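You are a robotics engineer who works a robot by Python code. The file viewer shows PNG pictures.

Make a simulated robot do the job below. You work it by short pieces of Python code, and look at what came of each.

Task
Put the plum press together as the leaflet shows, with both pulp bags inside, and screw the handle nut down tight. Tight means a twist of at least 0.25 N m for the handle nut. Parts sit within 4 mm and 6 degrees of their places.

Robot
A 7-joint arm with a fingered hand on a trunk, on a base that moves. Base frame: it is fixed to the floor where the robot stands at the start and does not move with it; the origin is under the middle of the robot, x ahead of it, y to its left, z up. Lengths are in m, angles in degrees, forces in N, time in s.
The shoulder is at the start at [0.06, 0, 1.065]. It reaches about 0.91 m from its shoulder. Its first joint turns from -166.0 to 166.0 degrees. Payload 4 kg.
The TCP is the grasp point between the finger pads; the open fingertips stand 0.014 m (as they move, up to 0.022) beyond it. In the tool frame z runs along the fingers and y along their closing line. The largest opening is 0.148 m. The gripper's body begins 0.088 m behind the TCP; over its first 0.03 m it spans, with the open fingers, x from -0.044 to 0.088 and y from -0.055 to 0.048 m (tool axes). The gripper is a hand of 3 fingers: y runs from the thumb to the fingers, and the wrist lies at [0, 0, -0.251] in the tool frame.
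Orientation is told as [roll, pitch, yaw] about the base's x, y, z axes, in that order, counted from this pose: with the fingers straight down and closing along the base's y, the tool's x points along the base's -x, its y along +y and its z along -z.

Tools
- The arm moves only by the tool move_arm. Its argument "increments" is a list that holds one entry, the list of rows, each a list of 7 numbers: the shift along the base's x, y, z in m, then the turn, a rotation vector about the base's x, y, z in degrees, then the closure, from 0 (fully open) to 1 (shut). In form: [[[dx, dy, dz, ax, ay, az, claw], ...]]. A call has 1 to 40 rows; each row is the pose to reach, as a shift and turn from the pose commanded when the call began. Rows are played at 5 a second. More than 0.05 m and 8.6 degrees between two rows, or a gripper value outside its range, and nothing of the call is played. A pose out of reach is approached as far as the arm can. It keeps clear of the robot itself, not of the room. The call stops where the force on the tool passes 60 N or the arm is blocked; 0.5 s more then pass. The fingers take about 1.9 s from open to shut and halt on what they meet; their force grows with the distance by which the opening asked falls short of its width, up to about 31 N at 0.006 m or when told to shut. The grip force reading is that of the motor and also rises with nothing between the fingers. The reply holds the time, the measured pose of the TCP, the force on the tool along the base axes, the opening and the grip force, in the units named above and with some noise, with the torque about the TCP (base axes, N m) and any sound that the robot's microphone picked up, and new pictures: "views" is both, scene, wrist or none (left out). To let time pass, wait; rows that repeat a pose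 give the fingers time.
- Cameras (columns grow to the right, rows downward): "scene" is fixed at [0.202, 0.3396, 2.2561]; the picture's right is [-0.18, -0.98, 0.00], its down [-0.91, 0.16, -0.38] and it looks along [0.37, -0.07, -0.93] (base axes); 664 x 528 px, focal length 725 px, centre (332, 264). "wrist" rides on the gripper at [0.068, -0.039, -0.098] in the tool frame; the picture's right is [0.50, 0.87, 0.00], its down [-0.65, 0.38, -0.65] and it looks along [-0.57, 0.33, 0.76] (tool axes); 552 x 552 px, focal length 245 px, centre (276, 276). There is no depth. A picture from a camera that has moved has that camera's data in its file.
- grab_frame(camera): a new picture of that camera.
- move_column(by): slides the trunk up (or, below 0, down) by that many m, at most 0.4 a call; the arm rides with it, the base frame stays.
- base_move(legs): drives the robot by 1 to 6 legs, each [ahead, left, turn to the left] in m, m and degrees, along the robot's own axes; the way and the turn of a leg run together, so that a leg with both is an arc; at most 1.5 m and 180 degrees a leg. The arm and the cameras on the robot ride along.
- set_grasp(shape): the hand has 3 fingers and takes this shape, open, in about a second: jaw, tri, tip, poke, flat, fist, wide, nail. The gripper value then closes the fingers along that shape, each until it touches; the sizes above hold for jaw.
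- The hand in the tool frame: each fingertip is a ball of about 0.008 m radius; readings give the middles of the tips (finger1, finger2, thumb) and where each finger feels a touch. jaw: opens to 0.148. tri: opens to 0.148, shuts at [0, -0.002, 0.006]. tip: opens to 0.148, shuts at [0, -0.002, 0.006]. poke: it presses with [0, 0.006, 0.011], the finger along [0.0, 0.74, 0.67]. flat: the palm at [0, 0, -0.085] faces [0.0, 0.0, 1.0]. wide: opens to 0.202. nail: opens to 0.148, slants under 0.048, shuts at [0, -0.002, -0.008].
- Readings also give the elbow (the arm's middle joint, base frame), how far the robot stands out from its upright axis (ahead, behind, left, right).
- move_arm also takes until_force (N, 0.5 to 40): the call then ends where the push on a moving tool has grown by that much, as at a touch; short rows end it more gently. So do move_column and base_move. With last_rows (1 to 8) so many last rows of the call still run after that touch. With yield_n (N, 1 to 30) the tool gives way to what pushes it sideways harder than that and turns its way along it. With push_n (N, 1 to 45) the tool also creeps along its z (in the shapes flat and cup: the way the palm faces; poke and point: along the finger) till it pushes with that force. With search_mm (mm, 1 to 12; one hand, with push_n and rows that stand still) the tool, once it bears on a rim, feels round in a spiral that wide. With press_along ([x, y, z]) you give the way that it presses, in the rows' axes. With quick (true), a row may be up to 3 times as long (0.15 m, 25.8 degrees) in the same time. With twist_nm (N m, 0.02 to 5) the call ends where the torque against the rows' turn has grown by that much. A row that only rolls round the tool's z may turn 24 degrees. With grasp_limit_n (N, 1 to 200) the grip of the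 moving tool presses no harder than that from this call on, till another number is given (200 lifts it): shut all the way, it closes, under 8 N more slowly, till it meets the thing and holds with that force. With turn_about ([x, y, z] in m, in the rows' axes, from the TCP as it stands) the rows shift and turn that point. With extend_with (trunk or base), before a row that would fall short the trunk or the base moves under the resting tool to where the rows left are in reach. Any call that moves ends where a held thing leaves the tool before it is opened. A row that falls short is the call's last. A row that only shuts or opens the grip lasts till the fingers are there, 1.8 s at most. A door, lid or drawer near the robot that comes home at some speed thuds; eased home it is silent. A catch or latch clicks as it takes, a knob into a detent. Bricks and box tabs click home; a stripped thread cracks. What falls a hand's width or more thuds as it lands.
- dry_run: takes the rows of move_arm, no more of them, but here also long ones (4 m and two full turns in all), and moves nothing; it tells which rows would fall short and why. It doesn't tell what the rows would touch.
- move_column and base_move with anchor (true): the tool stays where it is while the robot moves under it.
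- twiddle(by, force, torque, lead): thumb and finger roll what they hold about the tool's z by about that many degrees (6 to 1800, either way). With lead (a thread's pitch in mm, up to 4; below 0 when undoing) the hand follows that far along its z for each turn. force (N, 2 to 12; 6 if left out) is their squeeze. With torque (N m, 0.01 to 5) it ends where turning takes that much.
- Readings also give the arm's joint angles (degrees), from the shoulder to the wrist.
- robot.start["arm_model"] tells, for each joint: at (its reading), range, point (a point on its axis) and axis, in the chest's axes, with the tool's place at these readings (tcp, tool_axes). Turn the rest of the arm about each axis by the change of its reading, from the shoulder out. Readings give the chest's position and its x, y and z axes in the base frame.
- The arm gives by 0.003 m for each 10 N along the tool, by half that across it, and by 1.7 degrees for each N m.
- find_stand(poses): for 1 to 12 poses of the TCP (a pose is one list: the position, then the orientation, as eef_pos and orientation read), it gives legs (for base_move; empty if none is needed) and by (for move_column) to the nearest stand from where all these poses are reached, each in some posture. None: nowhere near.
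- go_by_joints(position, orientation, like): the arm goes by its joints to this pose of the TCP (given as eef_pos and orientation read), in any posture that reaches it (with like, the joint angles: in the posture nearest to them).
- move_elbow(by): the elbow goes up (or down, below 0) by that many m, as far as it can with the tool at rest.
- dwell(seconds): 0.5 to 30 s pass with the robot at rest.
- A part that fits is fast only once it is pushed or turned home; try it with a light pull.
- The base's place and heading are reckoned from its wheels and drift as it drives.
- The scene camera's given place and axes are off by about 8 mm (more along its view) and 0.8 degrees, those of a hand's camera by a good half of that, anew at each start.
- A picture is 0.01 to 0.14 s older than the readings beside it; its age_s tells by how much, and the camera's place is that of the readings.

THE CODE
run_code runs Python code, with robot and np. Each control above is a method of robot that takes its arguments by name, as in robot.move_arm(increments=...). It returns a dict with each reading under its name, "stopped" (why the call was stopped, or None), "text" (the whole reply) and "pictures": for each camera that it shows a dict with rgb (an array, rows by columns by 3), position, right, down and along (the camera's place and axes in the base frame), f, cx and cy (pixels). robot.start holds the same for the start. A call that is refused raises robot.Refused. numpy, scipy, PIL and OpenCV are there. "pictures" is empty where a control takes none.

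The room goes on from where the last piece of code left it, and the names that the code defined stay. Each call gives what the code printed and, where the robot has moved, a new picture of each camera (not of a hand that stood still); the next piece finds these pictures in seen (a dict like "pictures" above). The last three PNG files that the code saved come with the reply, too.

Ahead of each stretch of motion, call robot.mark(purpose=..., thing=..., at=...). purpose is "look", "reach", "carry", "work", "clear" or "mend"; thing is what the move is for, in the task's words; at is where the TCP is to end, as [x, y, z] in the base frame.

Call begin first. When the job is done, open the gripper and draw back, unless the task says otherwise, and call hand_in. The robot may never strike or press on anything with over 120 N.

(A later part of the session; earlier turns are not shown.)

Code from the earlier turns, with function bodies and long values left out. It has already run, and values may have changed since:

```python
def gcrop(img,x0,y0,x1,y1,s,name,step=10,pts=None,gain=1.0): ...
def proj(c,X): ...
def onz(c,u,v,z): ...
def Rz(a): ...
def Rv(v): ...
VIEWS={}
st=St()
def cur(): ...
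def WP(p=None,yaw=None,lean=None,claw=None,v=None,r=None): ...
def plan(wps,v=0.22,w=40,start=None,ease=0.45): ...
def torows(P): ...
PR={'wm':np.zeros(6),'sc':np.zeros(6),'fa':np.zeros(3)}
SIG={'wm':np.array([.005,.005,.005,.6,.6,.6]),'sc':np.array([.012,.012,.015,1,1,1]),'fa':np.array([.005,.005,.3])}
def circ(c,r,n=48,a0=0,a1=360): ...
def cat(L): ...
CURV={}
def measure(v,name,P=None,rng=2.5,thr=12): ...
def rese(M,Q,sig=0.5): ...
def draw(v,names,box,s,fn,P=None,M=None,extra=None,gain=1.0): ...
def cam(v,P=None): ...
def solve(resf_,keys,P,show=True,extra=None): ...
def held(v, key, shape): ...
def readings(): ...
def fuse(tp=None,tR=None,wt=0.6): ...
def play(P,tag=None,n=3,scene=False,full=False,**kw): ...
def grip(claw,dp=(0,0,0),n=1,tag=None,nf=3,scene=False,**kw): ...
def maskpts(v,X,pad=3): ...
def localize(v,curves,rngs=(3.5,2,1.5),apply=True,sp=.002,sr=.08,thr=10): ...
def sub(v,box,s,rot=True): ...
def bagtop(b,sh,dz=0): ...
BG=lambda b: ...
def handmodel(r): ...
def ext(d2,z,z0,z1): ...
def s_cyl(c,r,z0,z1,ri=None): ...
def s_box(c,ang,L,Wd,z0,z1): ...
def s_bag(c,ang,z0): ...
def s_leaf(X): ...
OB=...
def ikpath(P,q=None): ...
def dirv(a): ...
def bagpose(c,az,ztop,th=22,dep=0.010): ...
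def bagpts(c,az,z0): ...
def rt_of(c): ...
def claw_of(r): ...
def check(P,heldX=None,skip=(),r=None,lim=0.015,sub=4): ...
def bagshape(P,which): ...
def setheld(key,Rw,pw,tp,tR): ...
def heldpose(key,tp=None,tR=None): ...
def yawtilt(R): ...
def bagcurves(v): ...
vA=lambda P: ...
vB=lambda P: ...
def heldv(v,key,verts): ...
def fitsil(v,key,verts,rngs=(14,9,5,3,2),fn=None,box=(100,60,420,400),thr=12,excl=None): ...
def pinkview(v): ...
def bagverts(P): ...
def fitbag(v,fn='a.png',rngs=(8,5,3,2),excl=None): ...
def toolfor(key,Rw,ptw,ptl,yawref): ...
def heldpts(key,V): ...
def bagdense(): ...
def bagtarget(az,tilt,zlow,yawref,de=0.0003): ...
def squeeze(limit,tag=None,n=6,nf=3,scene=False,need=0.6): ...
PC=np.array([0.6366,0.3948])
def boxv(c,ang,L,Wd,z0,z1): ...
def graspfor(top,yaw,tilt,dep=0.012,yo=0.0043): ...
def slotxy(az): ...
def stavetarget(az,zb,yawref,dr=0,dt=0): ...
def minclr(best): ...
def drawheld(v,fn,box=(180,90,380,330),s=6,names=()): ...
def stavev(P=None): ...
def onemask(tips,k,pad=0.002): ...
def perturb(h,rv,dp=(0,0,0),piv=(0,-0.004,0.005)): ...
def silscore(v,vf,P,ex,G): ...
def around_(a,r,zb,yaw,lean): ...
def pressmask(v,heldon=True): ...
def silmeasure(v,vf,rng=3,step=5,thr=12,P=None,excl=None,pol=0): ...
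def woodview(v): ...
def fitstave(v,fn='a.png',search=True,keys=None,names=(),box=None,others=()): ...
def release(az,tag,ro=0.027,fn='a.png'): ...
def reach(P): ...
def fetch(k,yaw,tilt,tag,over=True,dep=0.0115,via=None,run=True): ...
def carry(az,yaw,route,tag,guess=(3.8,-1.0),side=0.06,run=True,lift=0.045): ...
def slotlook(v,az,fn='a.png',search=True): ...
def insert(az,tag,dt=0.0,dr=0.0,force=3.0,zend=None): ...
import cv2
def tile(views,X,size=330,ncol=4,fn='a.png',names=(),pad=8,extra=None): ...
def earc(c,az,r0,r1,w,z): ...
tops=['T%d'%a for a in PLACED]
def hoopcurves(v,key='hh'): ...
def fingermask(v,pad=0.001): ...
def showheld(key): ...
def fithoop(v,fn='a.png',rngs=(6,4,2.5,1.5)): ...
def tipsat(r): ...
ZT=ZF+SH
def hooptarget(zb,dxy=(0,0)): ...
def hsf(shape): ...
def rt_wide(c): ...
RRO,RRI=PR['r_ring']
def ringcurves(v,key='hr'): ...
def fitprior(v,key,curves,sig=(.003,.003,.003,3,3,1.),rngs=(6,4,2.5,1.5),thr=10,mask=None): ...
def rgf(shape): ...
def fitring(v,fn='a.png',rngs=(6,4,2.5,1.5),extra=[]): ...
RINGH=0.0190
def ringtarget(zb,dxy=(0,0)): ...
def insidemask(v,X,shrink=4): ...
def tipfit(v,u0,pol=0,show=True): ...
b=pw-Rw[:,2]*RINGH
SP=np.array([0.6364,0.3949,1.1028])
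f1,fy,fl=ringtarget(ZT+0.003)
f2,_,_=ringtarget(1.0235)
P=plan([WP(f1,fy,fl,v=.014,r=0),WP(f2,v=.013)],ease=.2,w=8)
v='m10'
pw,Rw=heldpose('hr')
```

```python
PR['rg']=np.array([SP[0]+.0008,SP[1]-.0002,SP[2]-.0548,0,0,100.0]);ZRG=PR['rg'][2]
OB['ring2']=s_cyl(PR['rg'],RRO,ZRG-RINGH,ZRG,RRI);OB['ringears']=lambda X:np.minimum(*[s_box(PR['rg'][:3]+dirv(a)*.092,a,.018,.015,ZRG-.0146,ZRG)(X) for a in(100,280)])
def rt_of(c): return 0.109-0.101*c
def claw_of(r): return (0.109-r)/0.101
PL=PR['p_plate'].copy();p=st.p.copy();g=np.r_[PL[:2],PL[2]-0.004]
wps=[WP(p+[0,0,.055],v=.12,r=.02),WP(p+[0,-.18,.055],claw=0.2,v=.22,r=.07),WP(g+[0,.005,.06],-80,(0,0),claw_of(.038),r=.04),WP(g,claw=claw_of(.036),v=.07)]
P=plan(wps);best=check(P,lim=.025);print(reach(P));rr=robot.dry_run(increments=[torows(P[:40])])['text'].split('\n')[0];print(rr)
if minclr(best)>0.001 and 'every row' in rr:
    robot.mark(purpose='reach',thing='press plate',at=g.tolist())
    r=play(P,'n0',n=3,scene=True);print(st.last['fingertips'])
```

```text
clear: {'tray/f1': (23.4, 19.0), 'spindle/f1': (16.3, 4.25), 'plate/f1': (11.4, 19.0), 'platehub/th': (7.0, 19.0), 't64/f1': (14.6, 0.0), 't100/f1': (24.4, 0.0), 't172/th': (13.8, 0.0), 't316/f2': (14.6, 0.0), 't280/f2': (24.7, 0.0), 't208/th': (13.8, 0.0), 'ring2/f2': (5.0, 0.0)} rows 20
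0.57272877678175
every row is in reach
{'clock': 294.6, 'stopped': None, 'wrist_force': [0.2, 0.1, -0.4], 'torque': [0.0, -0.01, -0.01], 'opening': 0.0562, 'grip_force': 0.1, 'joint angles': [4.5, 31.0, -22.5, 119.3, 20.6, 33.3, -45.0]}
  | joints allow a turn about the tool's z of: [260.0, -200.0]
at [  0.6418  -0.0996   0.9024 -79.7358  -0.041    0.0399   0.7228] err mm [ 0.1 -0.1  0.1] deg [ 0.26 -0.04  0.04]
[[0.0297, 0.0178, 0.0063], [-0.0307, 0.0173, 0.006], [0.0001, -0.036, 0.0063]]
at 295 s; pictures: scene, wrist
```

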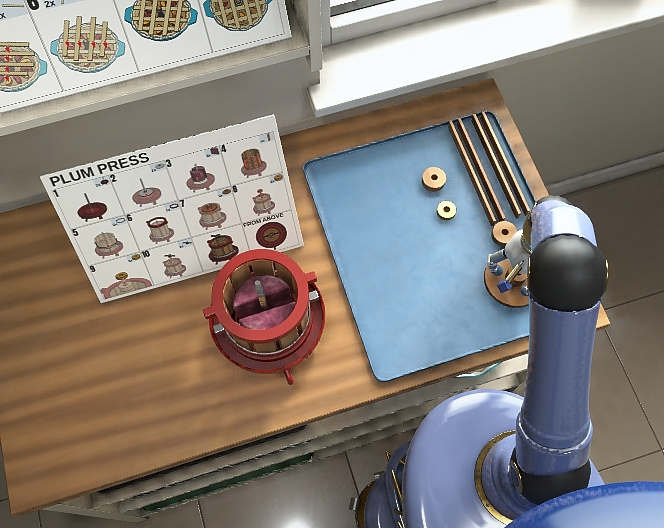

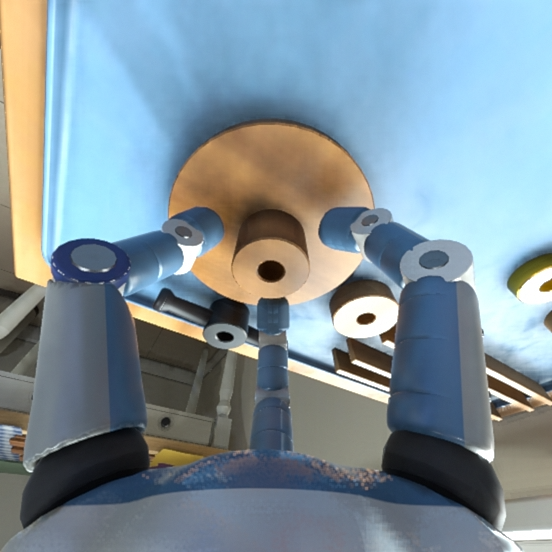

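```python
v='n0';fingermask(v,0.002)
CURV['plate_o']=dict(f=lambda P:circ(P['p_plate'],P['r_plate'][0],48));CURV['plate_i']=dict(f=lambda P:circ(P['p_plate'],P['r_plate'][1],24))
CURV['pdisk']=dict(f=lambda P:circ([*P['p_plate'][:2],P['pdisk'][0]],P['pdisk'][1],96))
CURV['plate_b']=dict(f=lambda P:circ([*P['p_plate'][:2],P['pdisk'][0]],P['r_plate'][0],48),side=1)
CURV['pdisk_b']=dict(f=lambda P:circ([*P['p_plate'][:2],P['pbot'][0]],P['pdisk'][1],96),side=1);PR['pbot']=np.array([0.865])
PR['d_n0']=np.zeros(6);SIG['d_n0']=np.array([.0006]*3+[.08]*3)
for g_ in(3,2,1.5):
    M=[measure(v,n,rng=g_,thr=8) for n in('plate_o','plate_i','pdisk','plate_b','blockA_o','blockA_i')]+[measure(u,n,rng=min(g_,2),thr=10) for u in('w2','w14','w0') for n in('plate_o','plate_i','pdisk','blockA_o')];M=[m for m in M if m['ok'].any()]
    solve(lambda Q:rese(M,Q,max(.5,g_/3)),['p_plate','r_plate','pdisk','d_n0','p_blockA','r_blockA'],PR,show=g_==1.5)
print({m['v']+m['name']:(int(m['ok'].sum()),round(float(np.median(np.abs(rese([m],PR,1)))),2)) for m in M})
st.p=st.w['tp']+PR['d_n0'][:3];print(st.p)
draw(v,['plate_o','plate_i','pdisk','plate_b','pdisk_b','blockA_o','blockA_i','nut_o','nut_i'],(140,105,410,365),5,'a.png')
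gcrop(VIEWS[v]['rgb'],145,275,275,360,10,'b.png',gain=1.8)
```

```text
p_plate [ 0.6417 -0.0996  0.9061] +- [0.0001 0.0001 0.0001]
r_plate [0.0194 0.0068] +- [0.     0.0001]
pdisk [0.8762 0.0594] +- [0.0002 0.0001]
d_n0 [-0.0003  0.0006  0.0009 -0.0057 -0.0523  0.0988] +- [0.0001 0.0001 0.0002 0.0667 0.0602 0.0721]
p_blockA [ 0.7382 -0.1041  0.8824] +- [0.0004 0.0002 0.0004]
r_blockA [0.0248 0.0069] +- [0.0001 0.0002]
{'n0plate_o': (39, 0.3), 'n0plate_i': (24, 0.53), 'n0pdisk': (66, 0.25), 'n0plate_b': (20, 0.3), 'n0blockA_o': (16, 0.23), 'n0blockA_i': (12, 0.24), 'w2plate_o': (42, 0.21), 'w2plate_i': (24, 0.21), 'w2pdisk': (96, 0.1), 'w2blockA_o': (24, 0.18), 'w14plate_o': (45, 0.24), 'w14plate_i': (24, 0.1), 'w14pdisk': (70, 0.17), 'w14blockA_o': (24, 0.26), 'w0plate_o': (37, 0.21), 'w0plate_i': (24, 0.33), 'w0pdisk': (96, 0.13), 'w0blockA_o': (24, 0.17)}
[ 0.6415 -0.099   0.9032]
at 295 s; pictures: a.png, b.png
```

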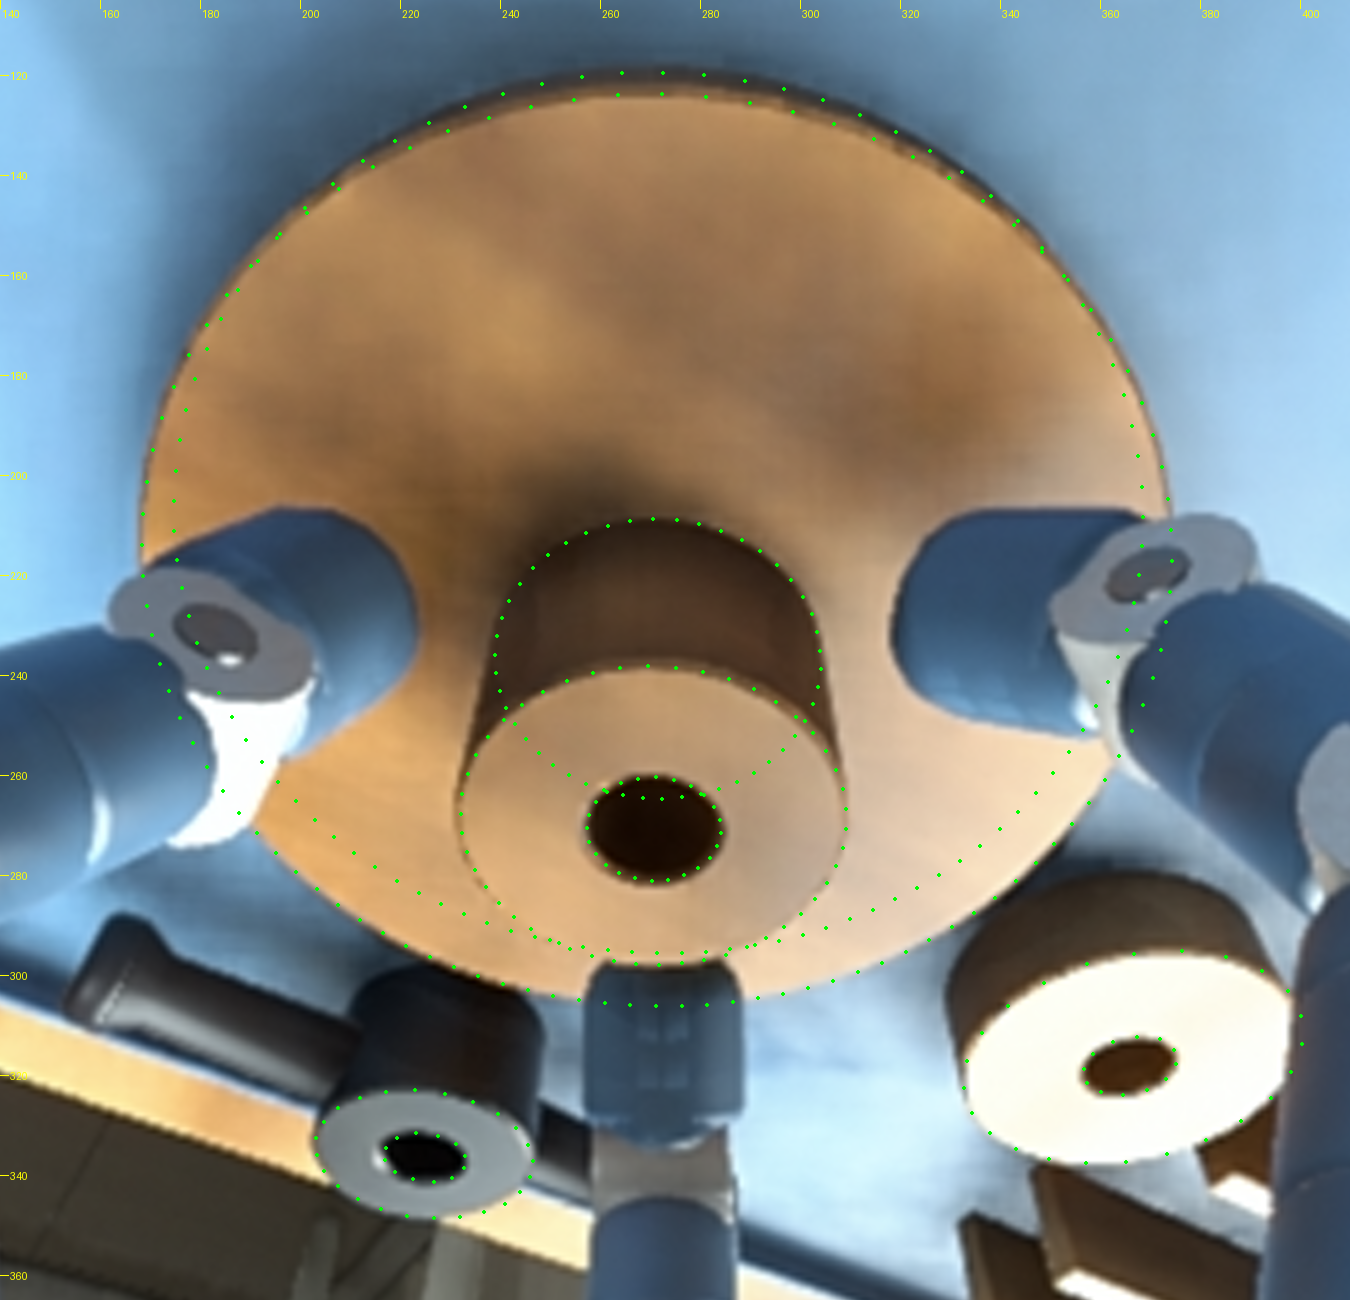

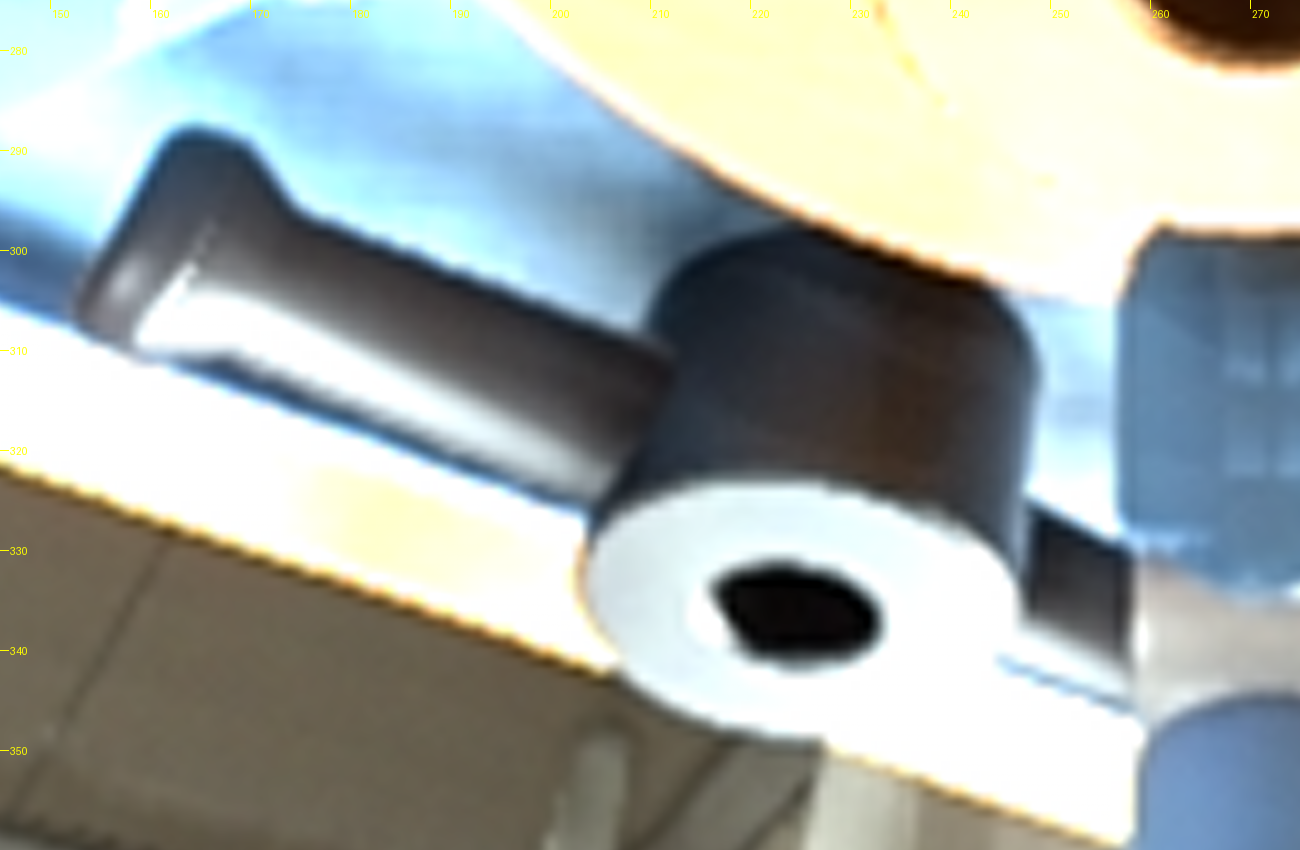

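```python
PL=PR['p_plate'].copy();RPH,RPI=PR['r_plate'];PDZ=PR['pdisk'][0]-PL[2];RPD=PR['pdisk'][1];PLH=PL[2]-0.865
r=grip(1.0,dp=np.r_[PL[:2],PL[2]-.0035]-st.p,n=5,tag='n1',nf=2,grasp_limit_n=11)
if r['grip_force']<7: r=grip(1.0,n=3,tag='n1',nf=2)
def fitround(v,key,circs,fn='a.png',box=(140,90,410,350),rngs=(6,4,2.5,1.5),sig=(.003,.003,.003,4,4,.01),thr=8,extra=[],s=4.5,pad=0.002,gain=1.0):
    names=[]
    for i,(z,r_,side) in enumerate(circs):
        n='%s_%d'%(key,i);CURV[n]=dict(f=held(v,key,(lambda z,r_:lambda P:circ([0,0,z],r_,int(np.clip(r_*2500,24,96))))(z,r_)),side=side);names.append(n)
    fingermask(v,pad);fitprior(v,key,names,sig=sig,rngs=rngs,thr=thr);showheld(key)
    if fn:draw(v,names+extra,box,s,fn,gain=gain)
    return names
PCIRC=[(0,RPH,0),(0,RPI,0),(PDZ,RPD,0),(PDZ,RPH,1)]
setheld('hp',Rz(cur()[3]+180),PL,st.p,st.R);fitround('n1','hp',PCIRC);hp0=PR['hp'].copy()
```

```text
{'clock': 296.7, 'stopped': None, 'wrist_force': [-1.0, 0.0, 0.3], 'torque': [0.01, 0.03, -0.02], 'opening': 0.036, 'grip_force': 7.7, 'joint angles': [4.7, 31.1, -22.5, 119.3, 20.6, 33.2, -45.2]}
  | mean force: [-0.32, 0.38, 0.11]
  | touch: [[0.0172, 0.0097, 0.0067], [-0.0167, 0.0091, 0.0051], [0.0016, -0.0194, 0.0047]]
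  | joints allow a turn about the tool's z of: [260.0, -200.0]
tips [[0.0223, 0.0127, 0.0056], [-0.0217, 0.0121, 0.0054], [0.0005, -0.0256, 0.0055]]
at [  0.6417  -0.0998   0.9025 -79.6051  -0.1688   0.0046   1.    ]
hp [ 0.0005  0.0011 -0.0032  0.4264 -0.1062  0.    ] +- [0.0001 0.0001 0.0001 0.115  0.1086 0.01  ]
{'hp_0': (27, 0.31), 'hp_1': (17, 0.37), 'hp_2': (65, 0.16), 'hp_3': (13, 0.36)}
hp at [ 0.6426 -0.0991  0.9057] yaw 100.40 tilt [0.4048 0.3501] | in tool [ 0.0005  0.0011 -0.0032]
at 297 s; pictures: scene, wrist, a.png
```

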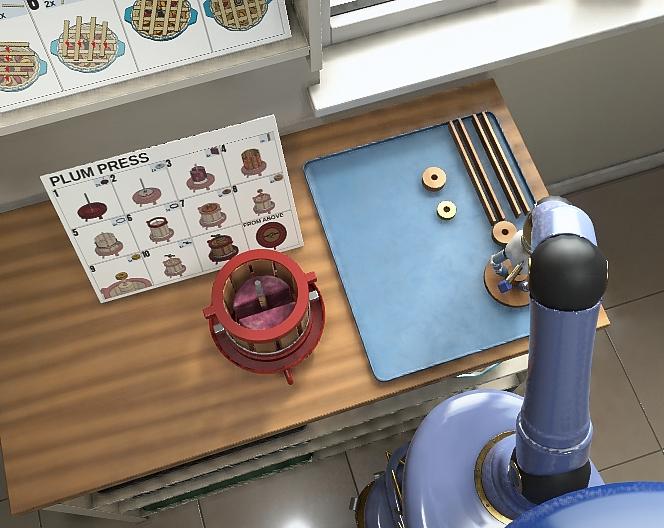

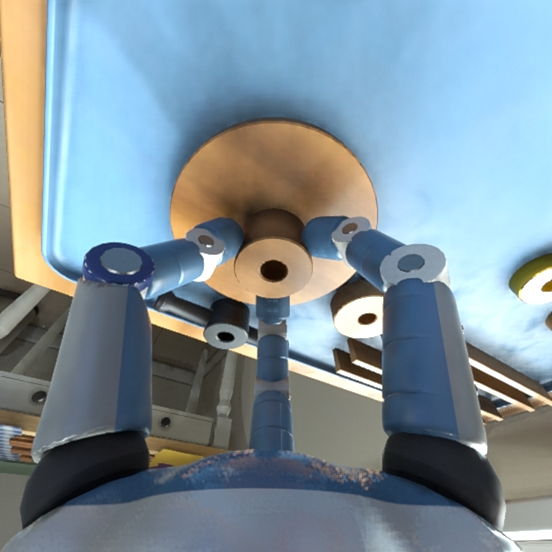

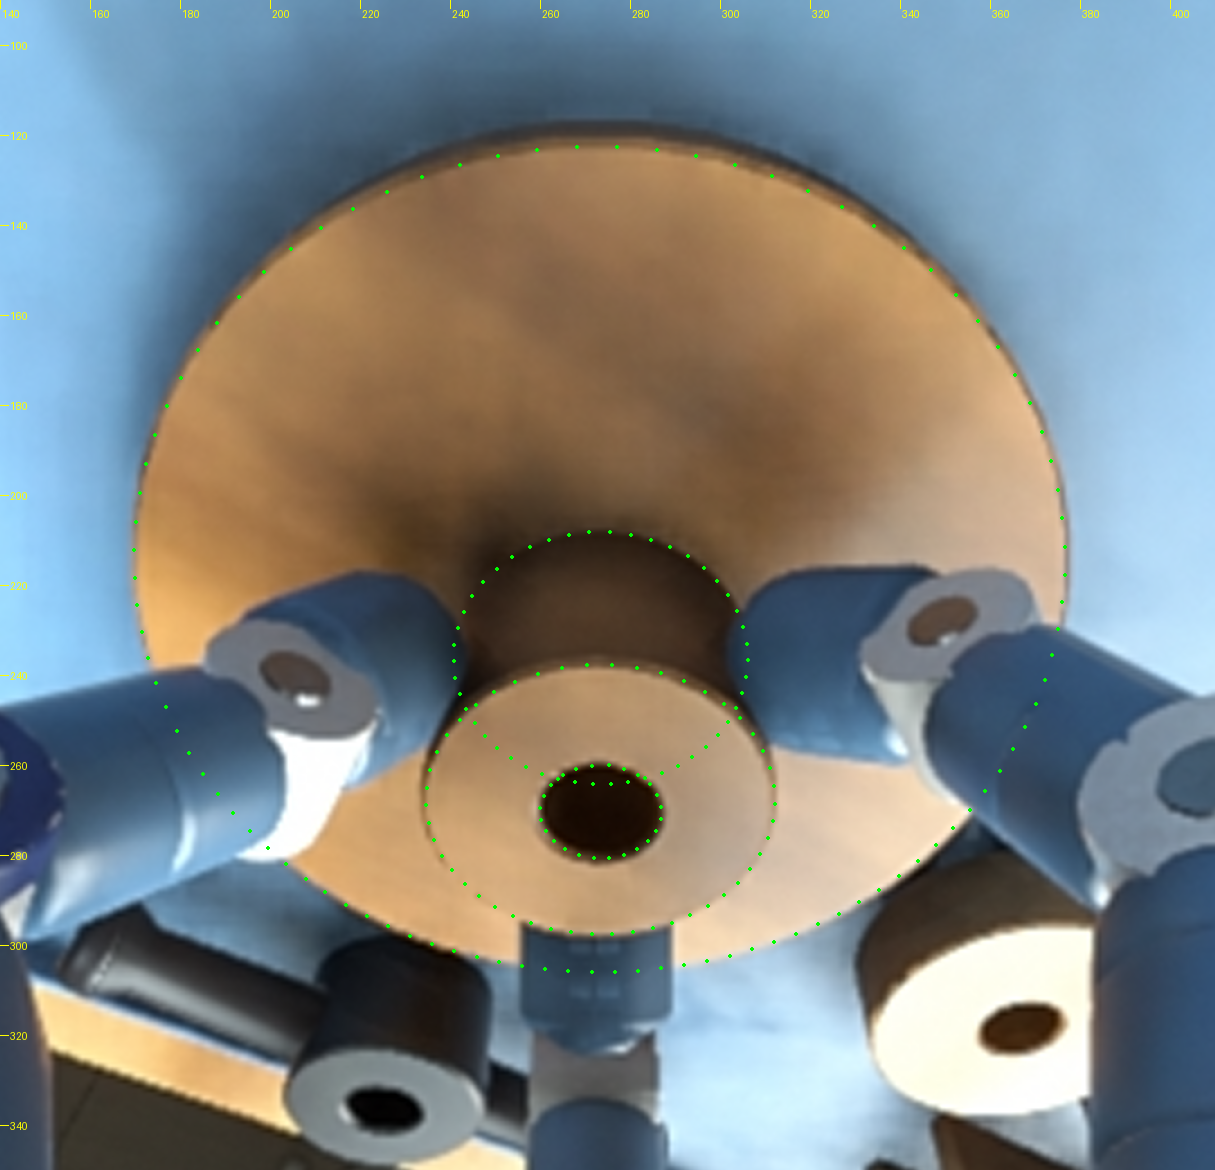

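```python
PX=np.concatenate([circ([0,0,z],r_,48)[0] for z,r_ in((0,RPH),(PDZ,RPD),(-PLH,RPD),(-PLH,.045),(-PLH,.03),(-PLH,.018),(-PLH,.0068))])
OB.pop('plate',None);OB.pop('platehub',None)
def pintarget(key,H,zb,yaw,dxy=(0,0)):
    pw,Rw=heldpose(key);ya,_=yawtilt(Rw);ya+=yaw-cur()[3]
    return toolfor(key,Rz(ya),np.r_[SP[:2]+dxy,zb],np.array([0,0,-H]),yaw)
def tospindle(key,H,X,yaw,tag,thing,zfin,gap=0.005,rhand=None,run=True):
    fp,fy,fl=pintarget(key,H,SP[2]+gap,yaw);p=st.p.copy();d=(fp-p);d[2]=0;L=np.linalg.norm(d);d/=L;c=cur()
    top=fp[2]+.016;cl=.075+np.hypot(X[:,0],X[:,1]).max()
    wps=[WP(p+[0,0,.035],v=.09,r=.02),WP(np.r_[(fp-d*(cl+.015))[:2],top],c[3]+(fy-c[3])*.75,fl,v=.24,r=.08),WP(np.r_[fp[:2],top],fy,fl,v=.16,r=.014),WP(fp,v=.04)]
    P=plan(wps,ease=.5);best=check(P[2:],heldpts(key,X),r=rhand,lim=.02,skip=['tray','trayrim']);print(reach(P));rr=robot.dry_run(increments=[torows(P[:40])])['text'].split('\n')[0];print(rr)
    if not run or minclr(best)<0.003 or 'every row' not in rr:return None
    robot.mark(purpose='carry',thing=thing,at=[SP[0],SP[1],float(fp[2]-SP[2]-gap+zfin)])
    r=play(P,tag,n=5,scene=True);print(st.last['fingertips']);return r
PR['hp'][3:5]*=0.5
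r=tospindle('hp',PLH,PX,-80,'n2','press plate',0.996,rhand=.026)
if r: fitround('n2','hp',PCIRC,extra=['rgo','rgi','rge'],box=(130,40,420,350))
```

```text
clear: {'spindle/held': (3.8, 16.0)} rows 17
0.5965102301741558
every row is in reach
{'clock': 300.8, 'stopped': None, 'wrist_force': [0.3, 0.2, -1.6], 'torque': [0.03, 0.04, -0.02], 'opening': 0.0353, 'grip_force': 11.5, 'joint angles': [-46.3, 31.6, -12.9, 66.4, 6.6, 82.4, 31.4]}
  | touch: [[0.0185, 0.0102, 0.0063], [-0.0161, 0.0104, 0.005], [0.0012, -0.0193, 0.0053]]
  | joints allow a turn about the tool's z of: [160.0, -220.0]
at [  0.6355   0.3939   1.1455 -80.0675   0.016   -0.2805   1.    ] err mm [ 0.1 -0.3 -0.3] deg [-0.07 -0.07 -0.08]
[[0.0218, 0.0146, 0.0056], [-0.0194, 0.0128, 0.0053], [-0.0003, -0.0237, 0.0052]]
hp [ 0.0006  0.0014 -0.0031 -0.3831 -0.1443  0.    ] +- [0.0001 0.0001 0.0001 0.1178 0.1065 0.01  ]
{'hp_0': (28, 0.32), 'hp_1': (17, 0.59), 'hp_2': (65, 0.11), 'hp_3': (13, 0.46)}
hp at [0.6368 0.3947 1.1486] yaw 99.93 tilt [-0.6828  0.06  ] | in tool [ 0.0006  0.0014 -0.0031]
at 301 s; pictures: scene, wrist, a.png
```

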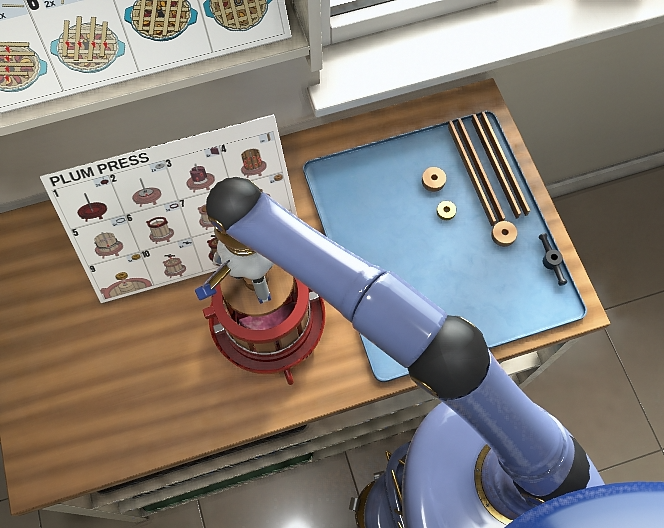

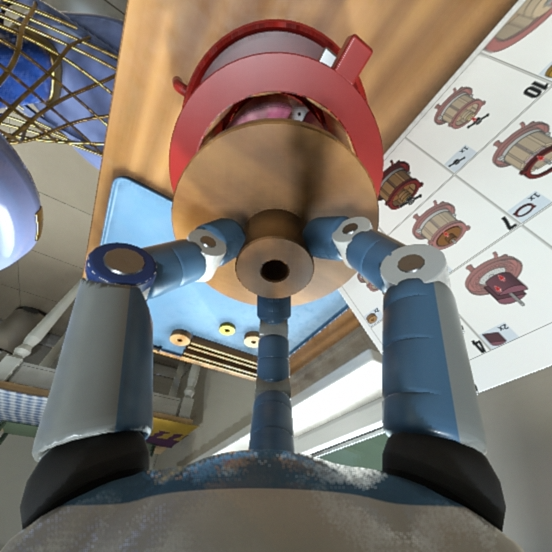

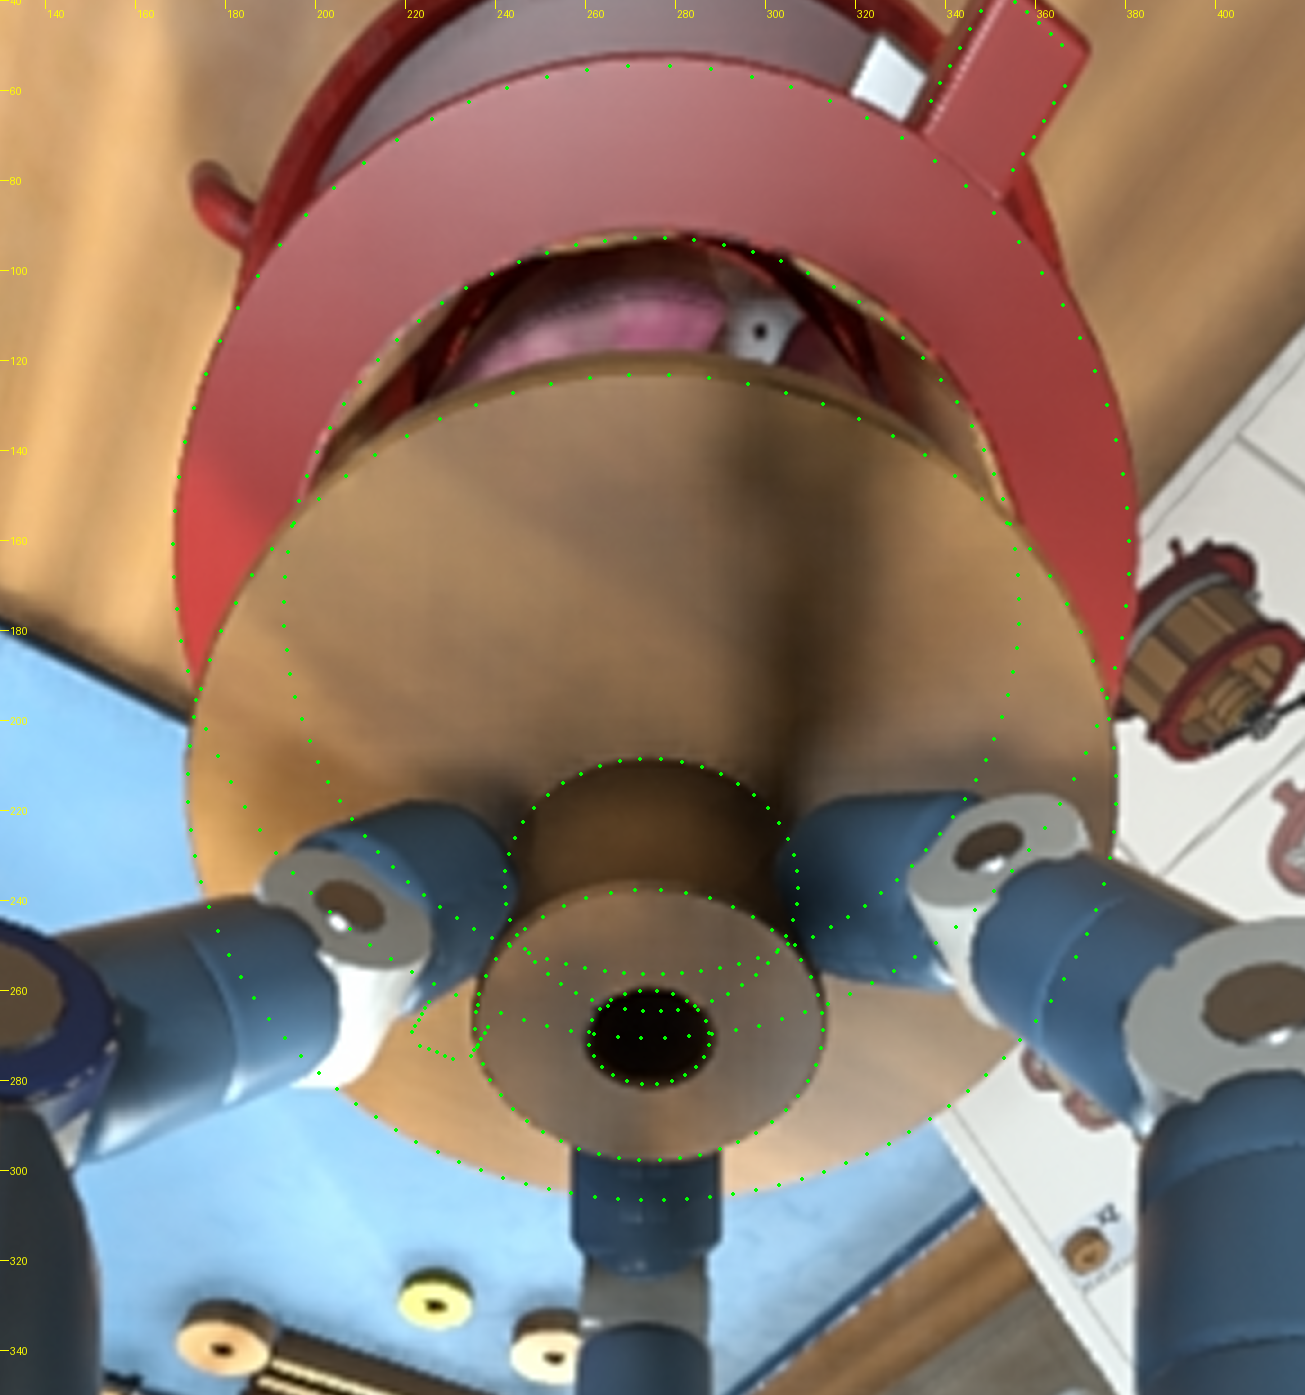

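```python
def pinlook(v,key,H,X,curves=('rgo','rgi','rge'),more=()):
    VIEWS[v]['mask']=VIEWS[v]['hm'].copy()
    maskpts(v,heldv(v,key,lambda P:X)(PR),3)
    for Y in more: maskpts(v,Y,3)
    localize(v,list(curves),rngs=(4,2.5,1.5),sp=.0012)
    pw,Rw=heldpose(key);b=pw-Rw[:,2]*H;print('hole bottom - tip (mm)',((b-SP)*1e3).round(2),'tilt',yawtilt(Rw)[1].round(2));return b-SP
pinlook('n2','hp',PLH,PX)
draw('n2',['rgo','rgi','rge','rim'],(150,5,400,210),6,'a.png')
```

```text
d_n2 [-0.0002 -0.001  -0.0019 -0.0064 -0.0091  0.0423] +- [0.0002 0.0002 0.0003 0.0785 0.0783 0.0627]
{'rgo': (46, 0.24), 'rgi': (33, 0.57), 'rge': (16, 0.35)}
hole bottom - tip (mm) [ 0.68 -1.2   2.78] tilt [-0.69  0.07]
at 301 s; pictures: a.png
```

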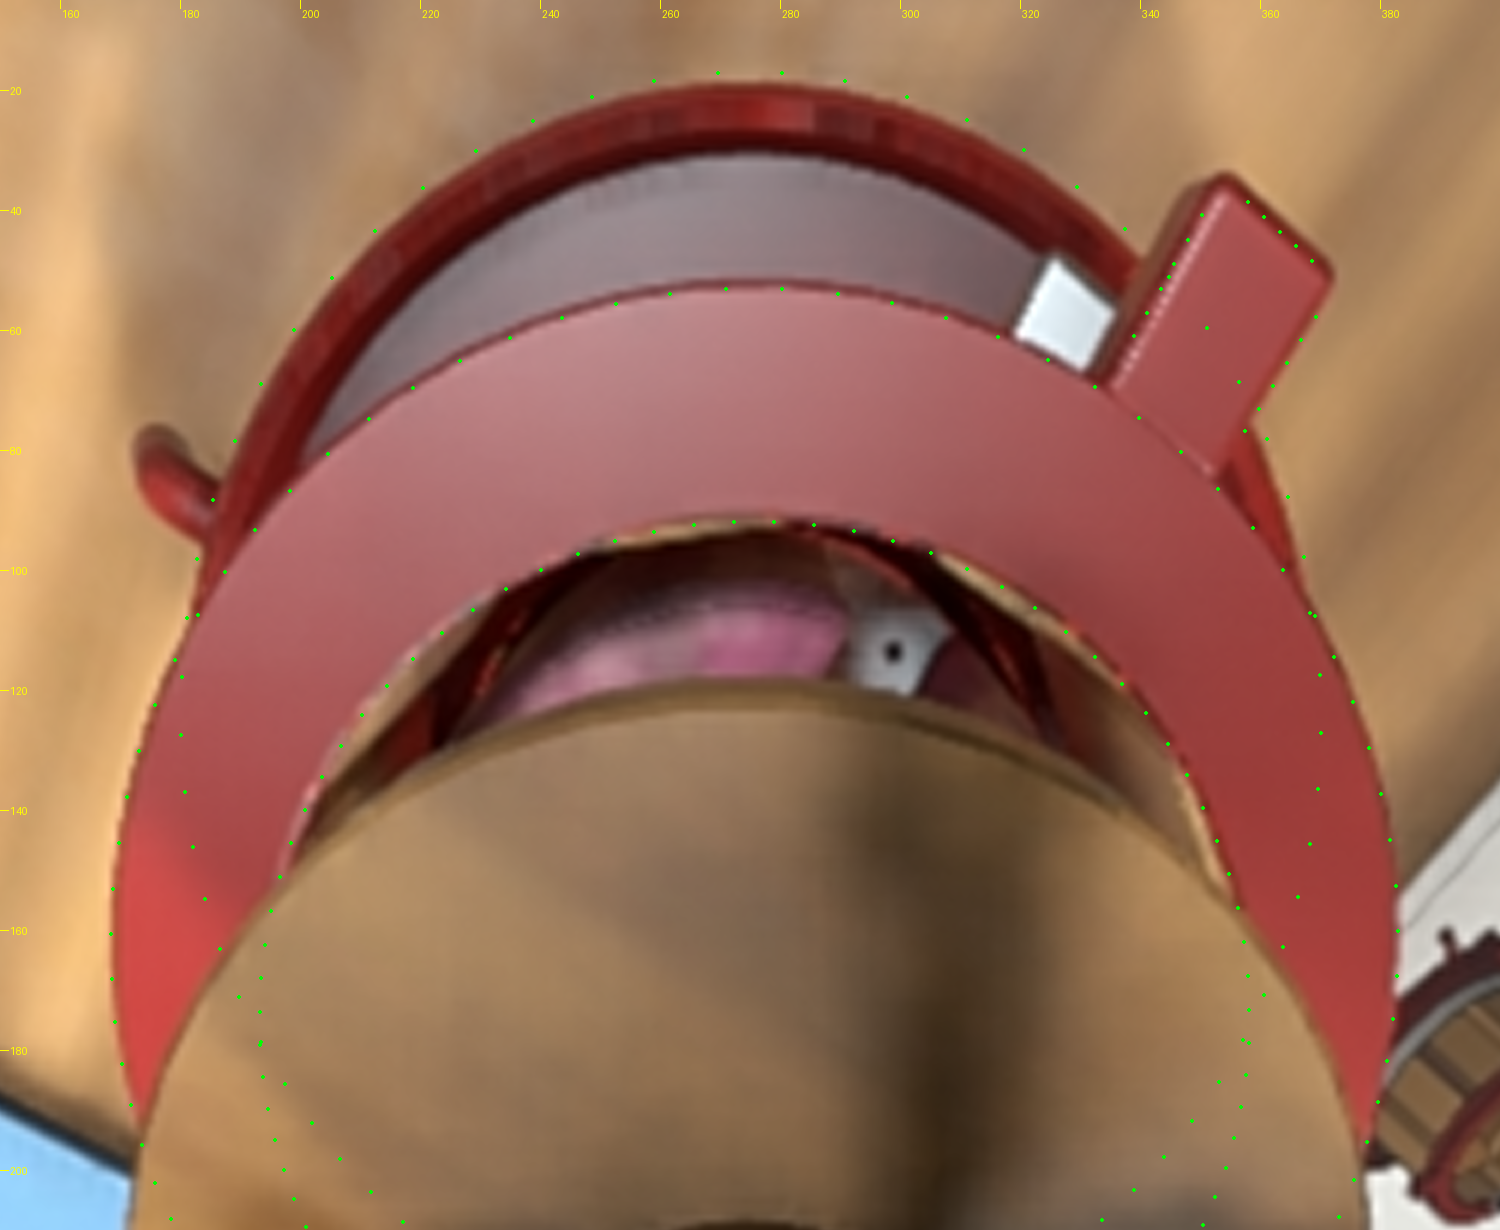

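```python
v='n2';PR['rgs']=np.array([0.0838,0.0652]);SIG.pop('rgs',None)
def rgf2(fs): return lambda P:(lambda X,T,R:(X@R.T+P['rg'][:3],T@R.T))(*fs(P),Rv([*P['rg'][3:5],0])@Rz(P['rg'][5]))
CURV['rgo2']=dict(f=rgf2(lambda P:circ([0,0,-.0005],P['rgs'][0],96)));CURV['rgi2']=dict(f=rgf2(lambda P:circ([0,0,-.0005],P['rgs'][1],96)))
def rimvis(v,X,c,P):
    u=proj(c,X);m=np.zeros((552,552),np.uint8)
    for Y in [np.r_[circ(P['rg'][:3],.086)[0],circ(np.r_[PC,.93],.084)[0]]]+[boxv(P['rg'][:3]+dirv(a)*.092,a,.024,.019,ZRG-.0146,ZRG) for a in(100,280)]:
        cv2.fillConvexPoly(m,cv2.convexHull(proj(c,Y).round().astype(np.int32)),1)
    return m[np.clip(u[:,1].round().astype(int),0,551),np.clip(u[:,0].round().astype(int),0,551)]==0
CURV['rimv']=dict(CURV['rim'],vis=rimvis)
PR['d_n2']=np.zeros(6);SIG['d_n2']=np.array([.0007]*3+[.08]*3)
for g_ in(3,2,1.5):
    M=[measure(v,n,rng=g_,thr=10) for n in('rgo2','rgi2','rge','rimv')]
    solve(lambda Q:rese(M,Q,max(.5,g_/3)),['d_n2','rgs'],PR,show=g_==1.5,extra=lambda Q:(Q['rgs']-[.0838,.0652])/.0004)
print({m['name']:(int(m['ok'].sum()),round(float(np.median(rese([m],PR,1))),2)) for m in M})
st.p=st.w['tp']+PR['d_n2'][:3];st.R=Rv(PR['d_n2'][3:])@st.w['tR']
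pw,Rw=heldpose('hp');b=pw-Rw[:,2]*PLH;print('hole bottom - tip (mm)',((b-SP)*1e3).round(2),yawtilt(Rw)[1])
```

```text
d_n2 [-0.0006 -0.0007 -0.0008  0.0844  0.0188  0.0166] +- [0.0002 0.0002 0.0004 0.0601 0.0585 0.0582]
rgs [0.084  0.0653] +- [0.0001 0.0001]
{'rgo2': (46, -0.03), 'rgi2': (31, 0.2), 'rge': (16, 0.11), 'rimv': (21, 0.04)}
hole bottom - tip (mm) [ 0.26 -0.85  3.86] [-0.664  -0.0245]
at 301 s; pictures: none, as the robot has not moved
```

```python
def threadon(key,H,zend,tag,force=3.0,zslow=0.010,dxy=(0,0),over=0.004):
    yw=cur()[3];pw,Rw=heldpose(key);z=(pw-Rw[:,2]*H)[2]
    f1,fy,fl=pintarget(key,H,min(z-.0005,SP[2]+0.002),yw,dxy);f2=f1.copy();f2[2]-=zslow;f3,_,_=pintarget(key,H,zend-over,yw,np.array(dxy)*0)
    f4=f3+[0,0,over+.003]
    wps=[WP(f1,fy,fl,v=.012,r=0),WP(f2,v=.016,r=0)]+([WP(f4,v=.025,r=0)] if f4[2]<f2[2] else [])+[WP(f3,v=.014)]
    P=plan(wps,ease=.2,w=8);print('rows',len(P))
    r=play(P,tag,n=3,scene=True,until_force=force);print(st.last['fingertips'])
    pw,Rw=heldpose(key);z=(pw-Rw[:,2]*H)[2];print('bottom z %.4f (expected %.4f)'%(z,zend));return r,z
r,z=threadon('hp',PLH,0.996,'n3',force=3.0)
fitround('n3','hp',[c_ for c_ in PCIRC],extra=['rgo','rgi','sptip'],box=(100,30,450,430),s=3.2,gain=1.3)
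```

```text
rows 27
{'clock': 306.7, 'stopped': "stopped in row 27: the force on the tool changed by as much as was asked; the commanded pose now lies on the row's line, as far along as the tool got", 'wrist_force': [-0.1, -0.4, -0.5], 'torque': [0.03, -0.02, 0.0], 'opening': 0.0353, 'grip_force': 10.6, 'joint angles': [-46.1, 35.7, -11.7, 79.4, 7.6, 65.7, 30.4]}
  | touch: [[0.0182, 0.011, 0.0057], [-0.0161, 0.0108, 0.0058], [0.001, -0.018, 0.0053]]
  | joints allow a turn about the tool's z of: [170.0, -240.0]
  | stopped in row 27: the force on the tool changed by as much as was asked; the commanded pose now lies on the row's line, as far along as the tool got
at [  0.6356   0.3951   1.0343 -79.9547   0.0735   0.1375   1.    ] err mm [0.5 1.1 4.3] deg [ 0.1  -0.   -0.26]
[[0.0218, 0.0146, 0.0056], [-0.0197, 0.0129, 0.0056], [0.0002, -0.0223, 0.0053]]
bottom z 0.9963 (expected 0.9960)
hp [ 0.0007  0.0021 -0.0033  0.3094 -0.0562  0.    ] +- [0.0001 0.0001 0.0001 0.1207 0.106  0.01  ]
{'hp_0': (28, 0.17), 'hp_1': (17, 1.18), 'hp_2': (61, 0.21), 'hp_3': (13, 0.41)}
hp at [0.6375 0.3962 1.0377] yaw 100.05 tilt [0.4324 0.0358] | in tool [ 0.0007  0.0021 -0.0033]
at 307 s; pictures: scene, wrist, a.png
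```

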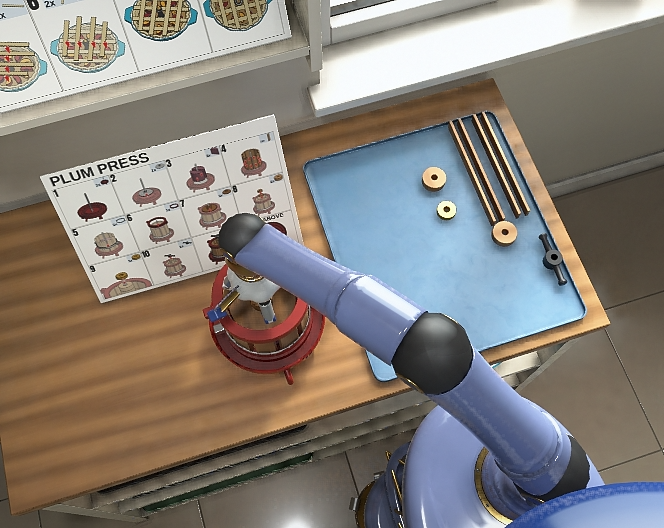

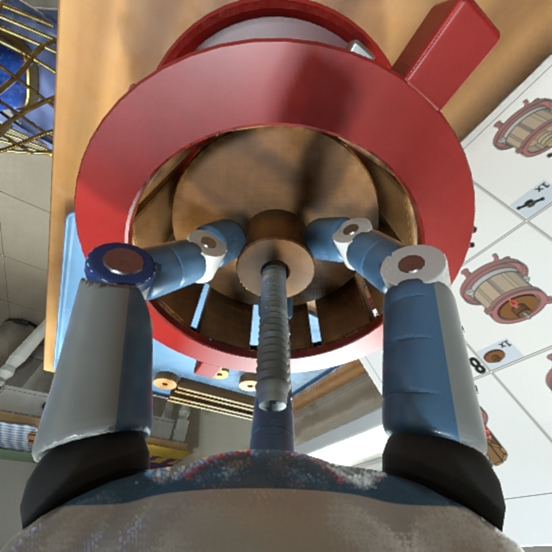

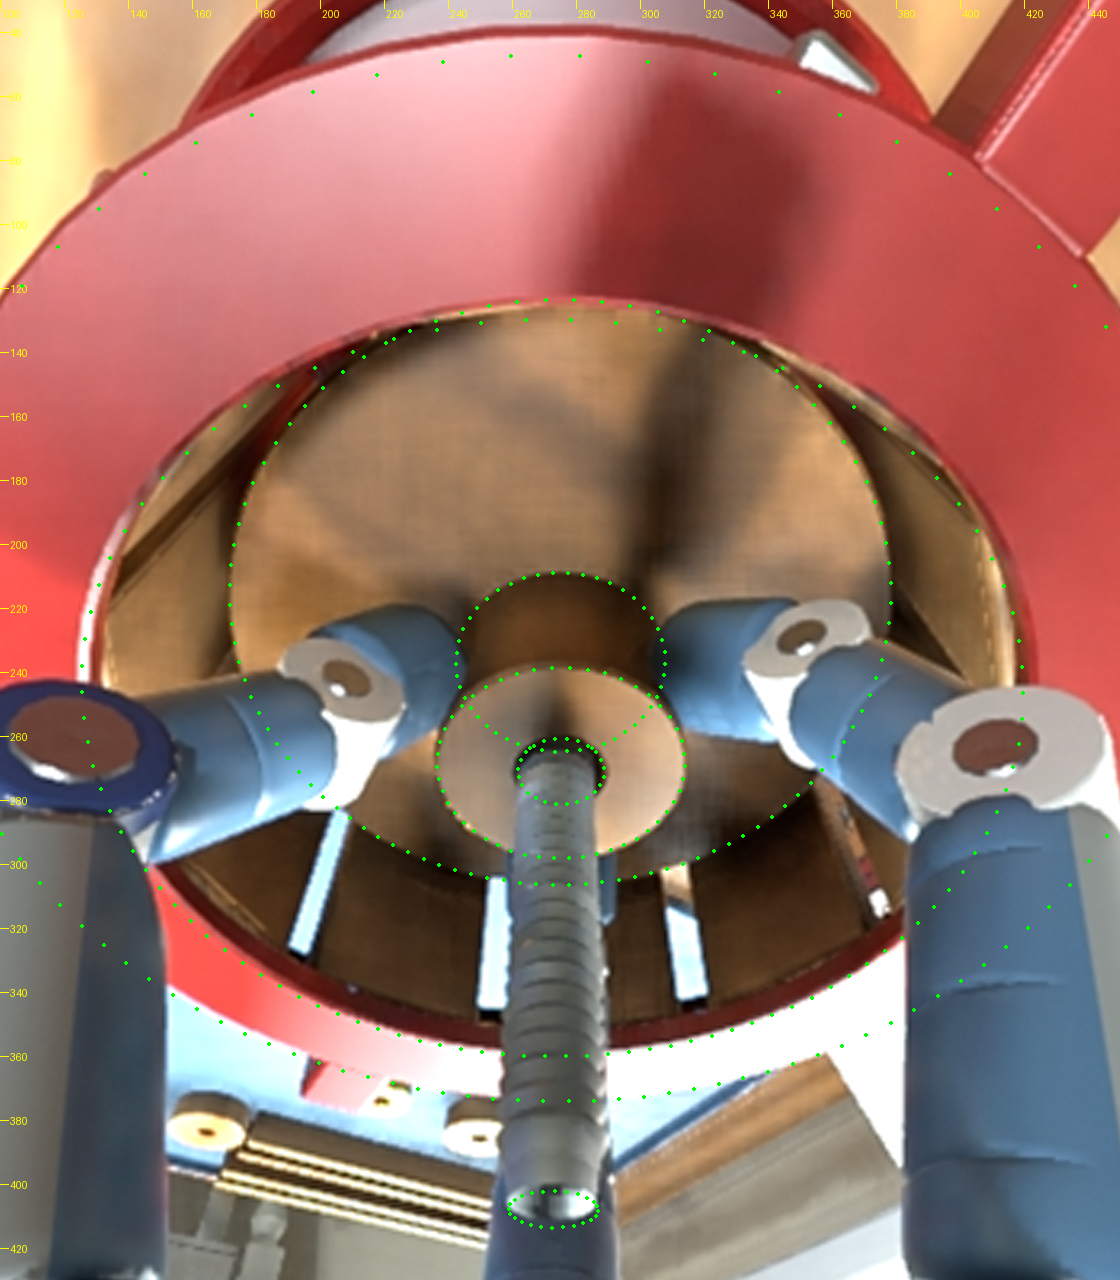

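```python
robot.mark(purpose='clear',thing='press plate',at=[SP[0],SP[1],1.125])
r=grip(claw_of(.035),n=1,tag='n4',nf=3)
v='n4';fingermask(v,.002)
def spmask(v,z0,pad=2): maskpts(v,np.r_[circ(np.r_[SP[:2],z0],.006)[0],circ(SP-[0,0,.006],.006)[0]],pad)
spmask(v,1.037);m_=VIEWS[v]['mask'];PR['spt']=SP.copy()
localize(v,['rgo2','rgi2','rge'],rngs=(6,4,2.5,1.5),sp=.0015)
tipfit(v,(272.5,405),0)
VIEWS[v]['hm']=m_.copy();x0=PR['hp'].copy();fitprior(v,'hp',[(CURV.__setitem__('hp_%d'%i,dict(f=held(v,'hp',(lambda z,r_:lambda P:circ([0,0,z],r_,72))(z,r_)),side=sd)) or 'hp_%d'%i) for i,(z,r_,sd) in enumerate(PCIRC) if i!=1],sig=(.003,.003,.003,4,4,.01),thr=8)
pw,Rw=showheld('hp');ZP=pw[2];print('hub top',ZP,'below ring top',ZRG-ZP)
```

```text
{'clock': 308.1, 'stopped': None, 'wrist_force': [-0.4, 0.1, -0.1], 'torque': [-0.01, 0.0, 0.02], 'opening': 0.0537, 'grip_force': 0.1, 'joint angles': [-46.0, 35.7, -11.7, 79.3, 7.6, 65.7, 30.3]}
  | mean force: [-0.19, -0.25, 0.11]
  | joints allow a turn about the tool's z of: [170.0, -240.0]
tips [[0.0301, 0.0181, 0.0059], [-0.0308, 0.0181, 0.0057], [-0.0003, -0.0338, 0.0063]]
at [  0.6356   0.3951   1.0343 -79.9423   0.1028   0.1743   0.7327]
d_n4 [ 0.0001 -0.0005 -0.0002 -0.0528  0.1093 -0.2315] +- [0.     0.     0.0001 0.0581 0.0558 0.0429]
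{'rgo2': (57, 0.58), 'rgi2': (58, 0.44), 'rge': (30, 0.46)}
n4 tip [0.6358 0.3965 1.1027] -PC [-0.7776  1.6618] 23 0.12
hp [ 0.0005  0.0017 -0.0037 -0.0161  0.0793  0.    ] +- [0.0001 0.0001 0.0001 0.0993 0.097  0.01  ]
{'hp_0': (61, 0.16), 'hp_2': (50, 0.28), 'hp_3': (28, 0.5)}
hp at [0.6373 0.3954 1.0379] yaw 99.83 tilt [ 0.281  -0.1318] | in tool [ 0.0005  0.0017 -0.0037]
hub top 1.0378501334436556 below ring top 0.010149866556344422
at 308 s; pictures: scene, wrist
```

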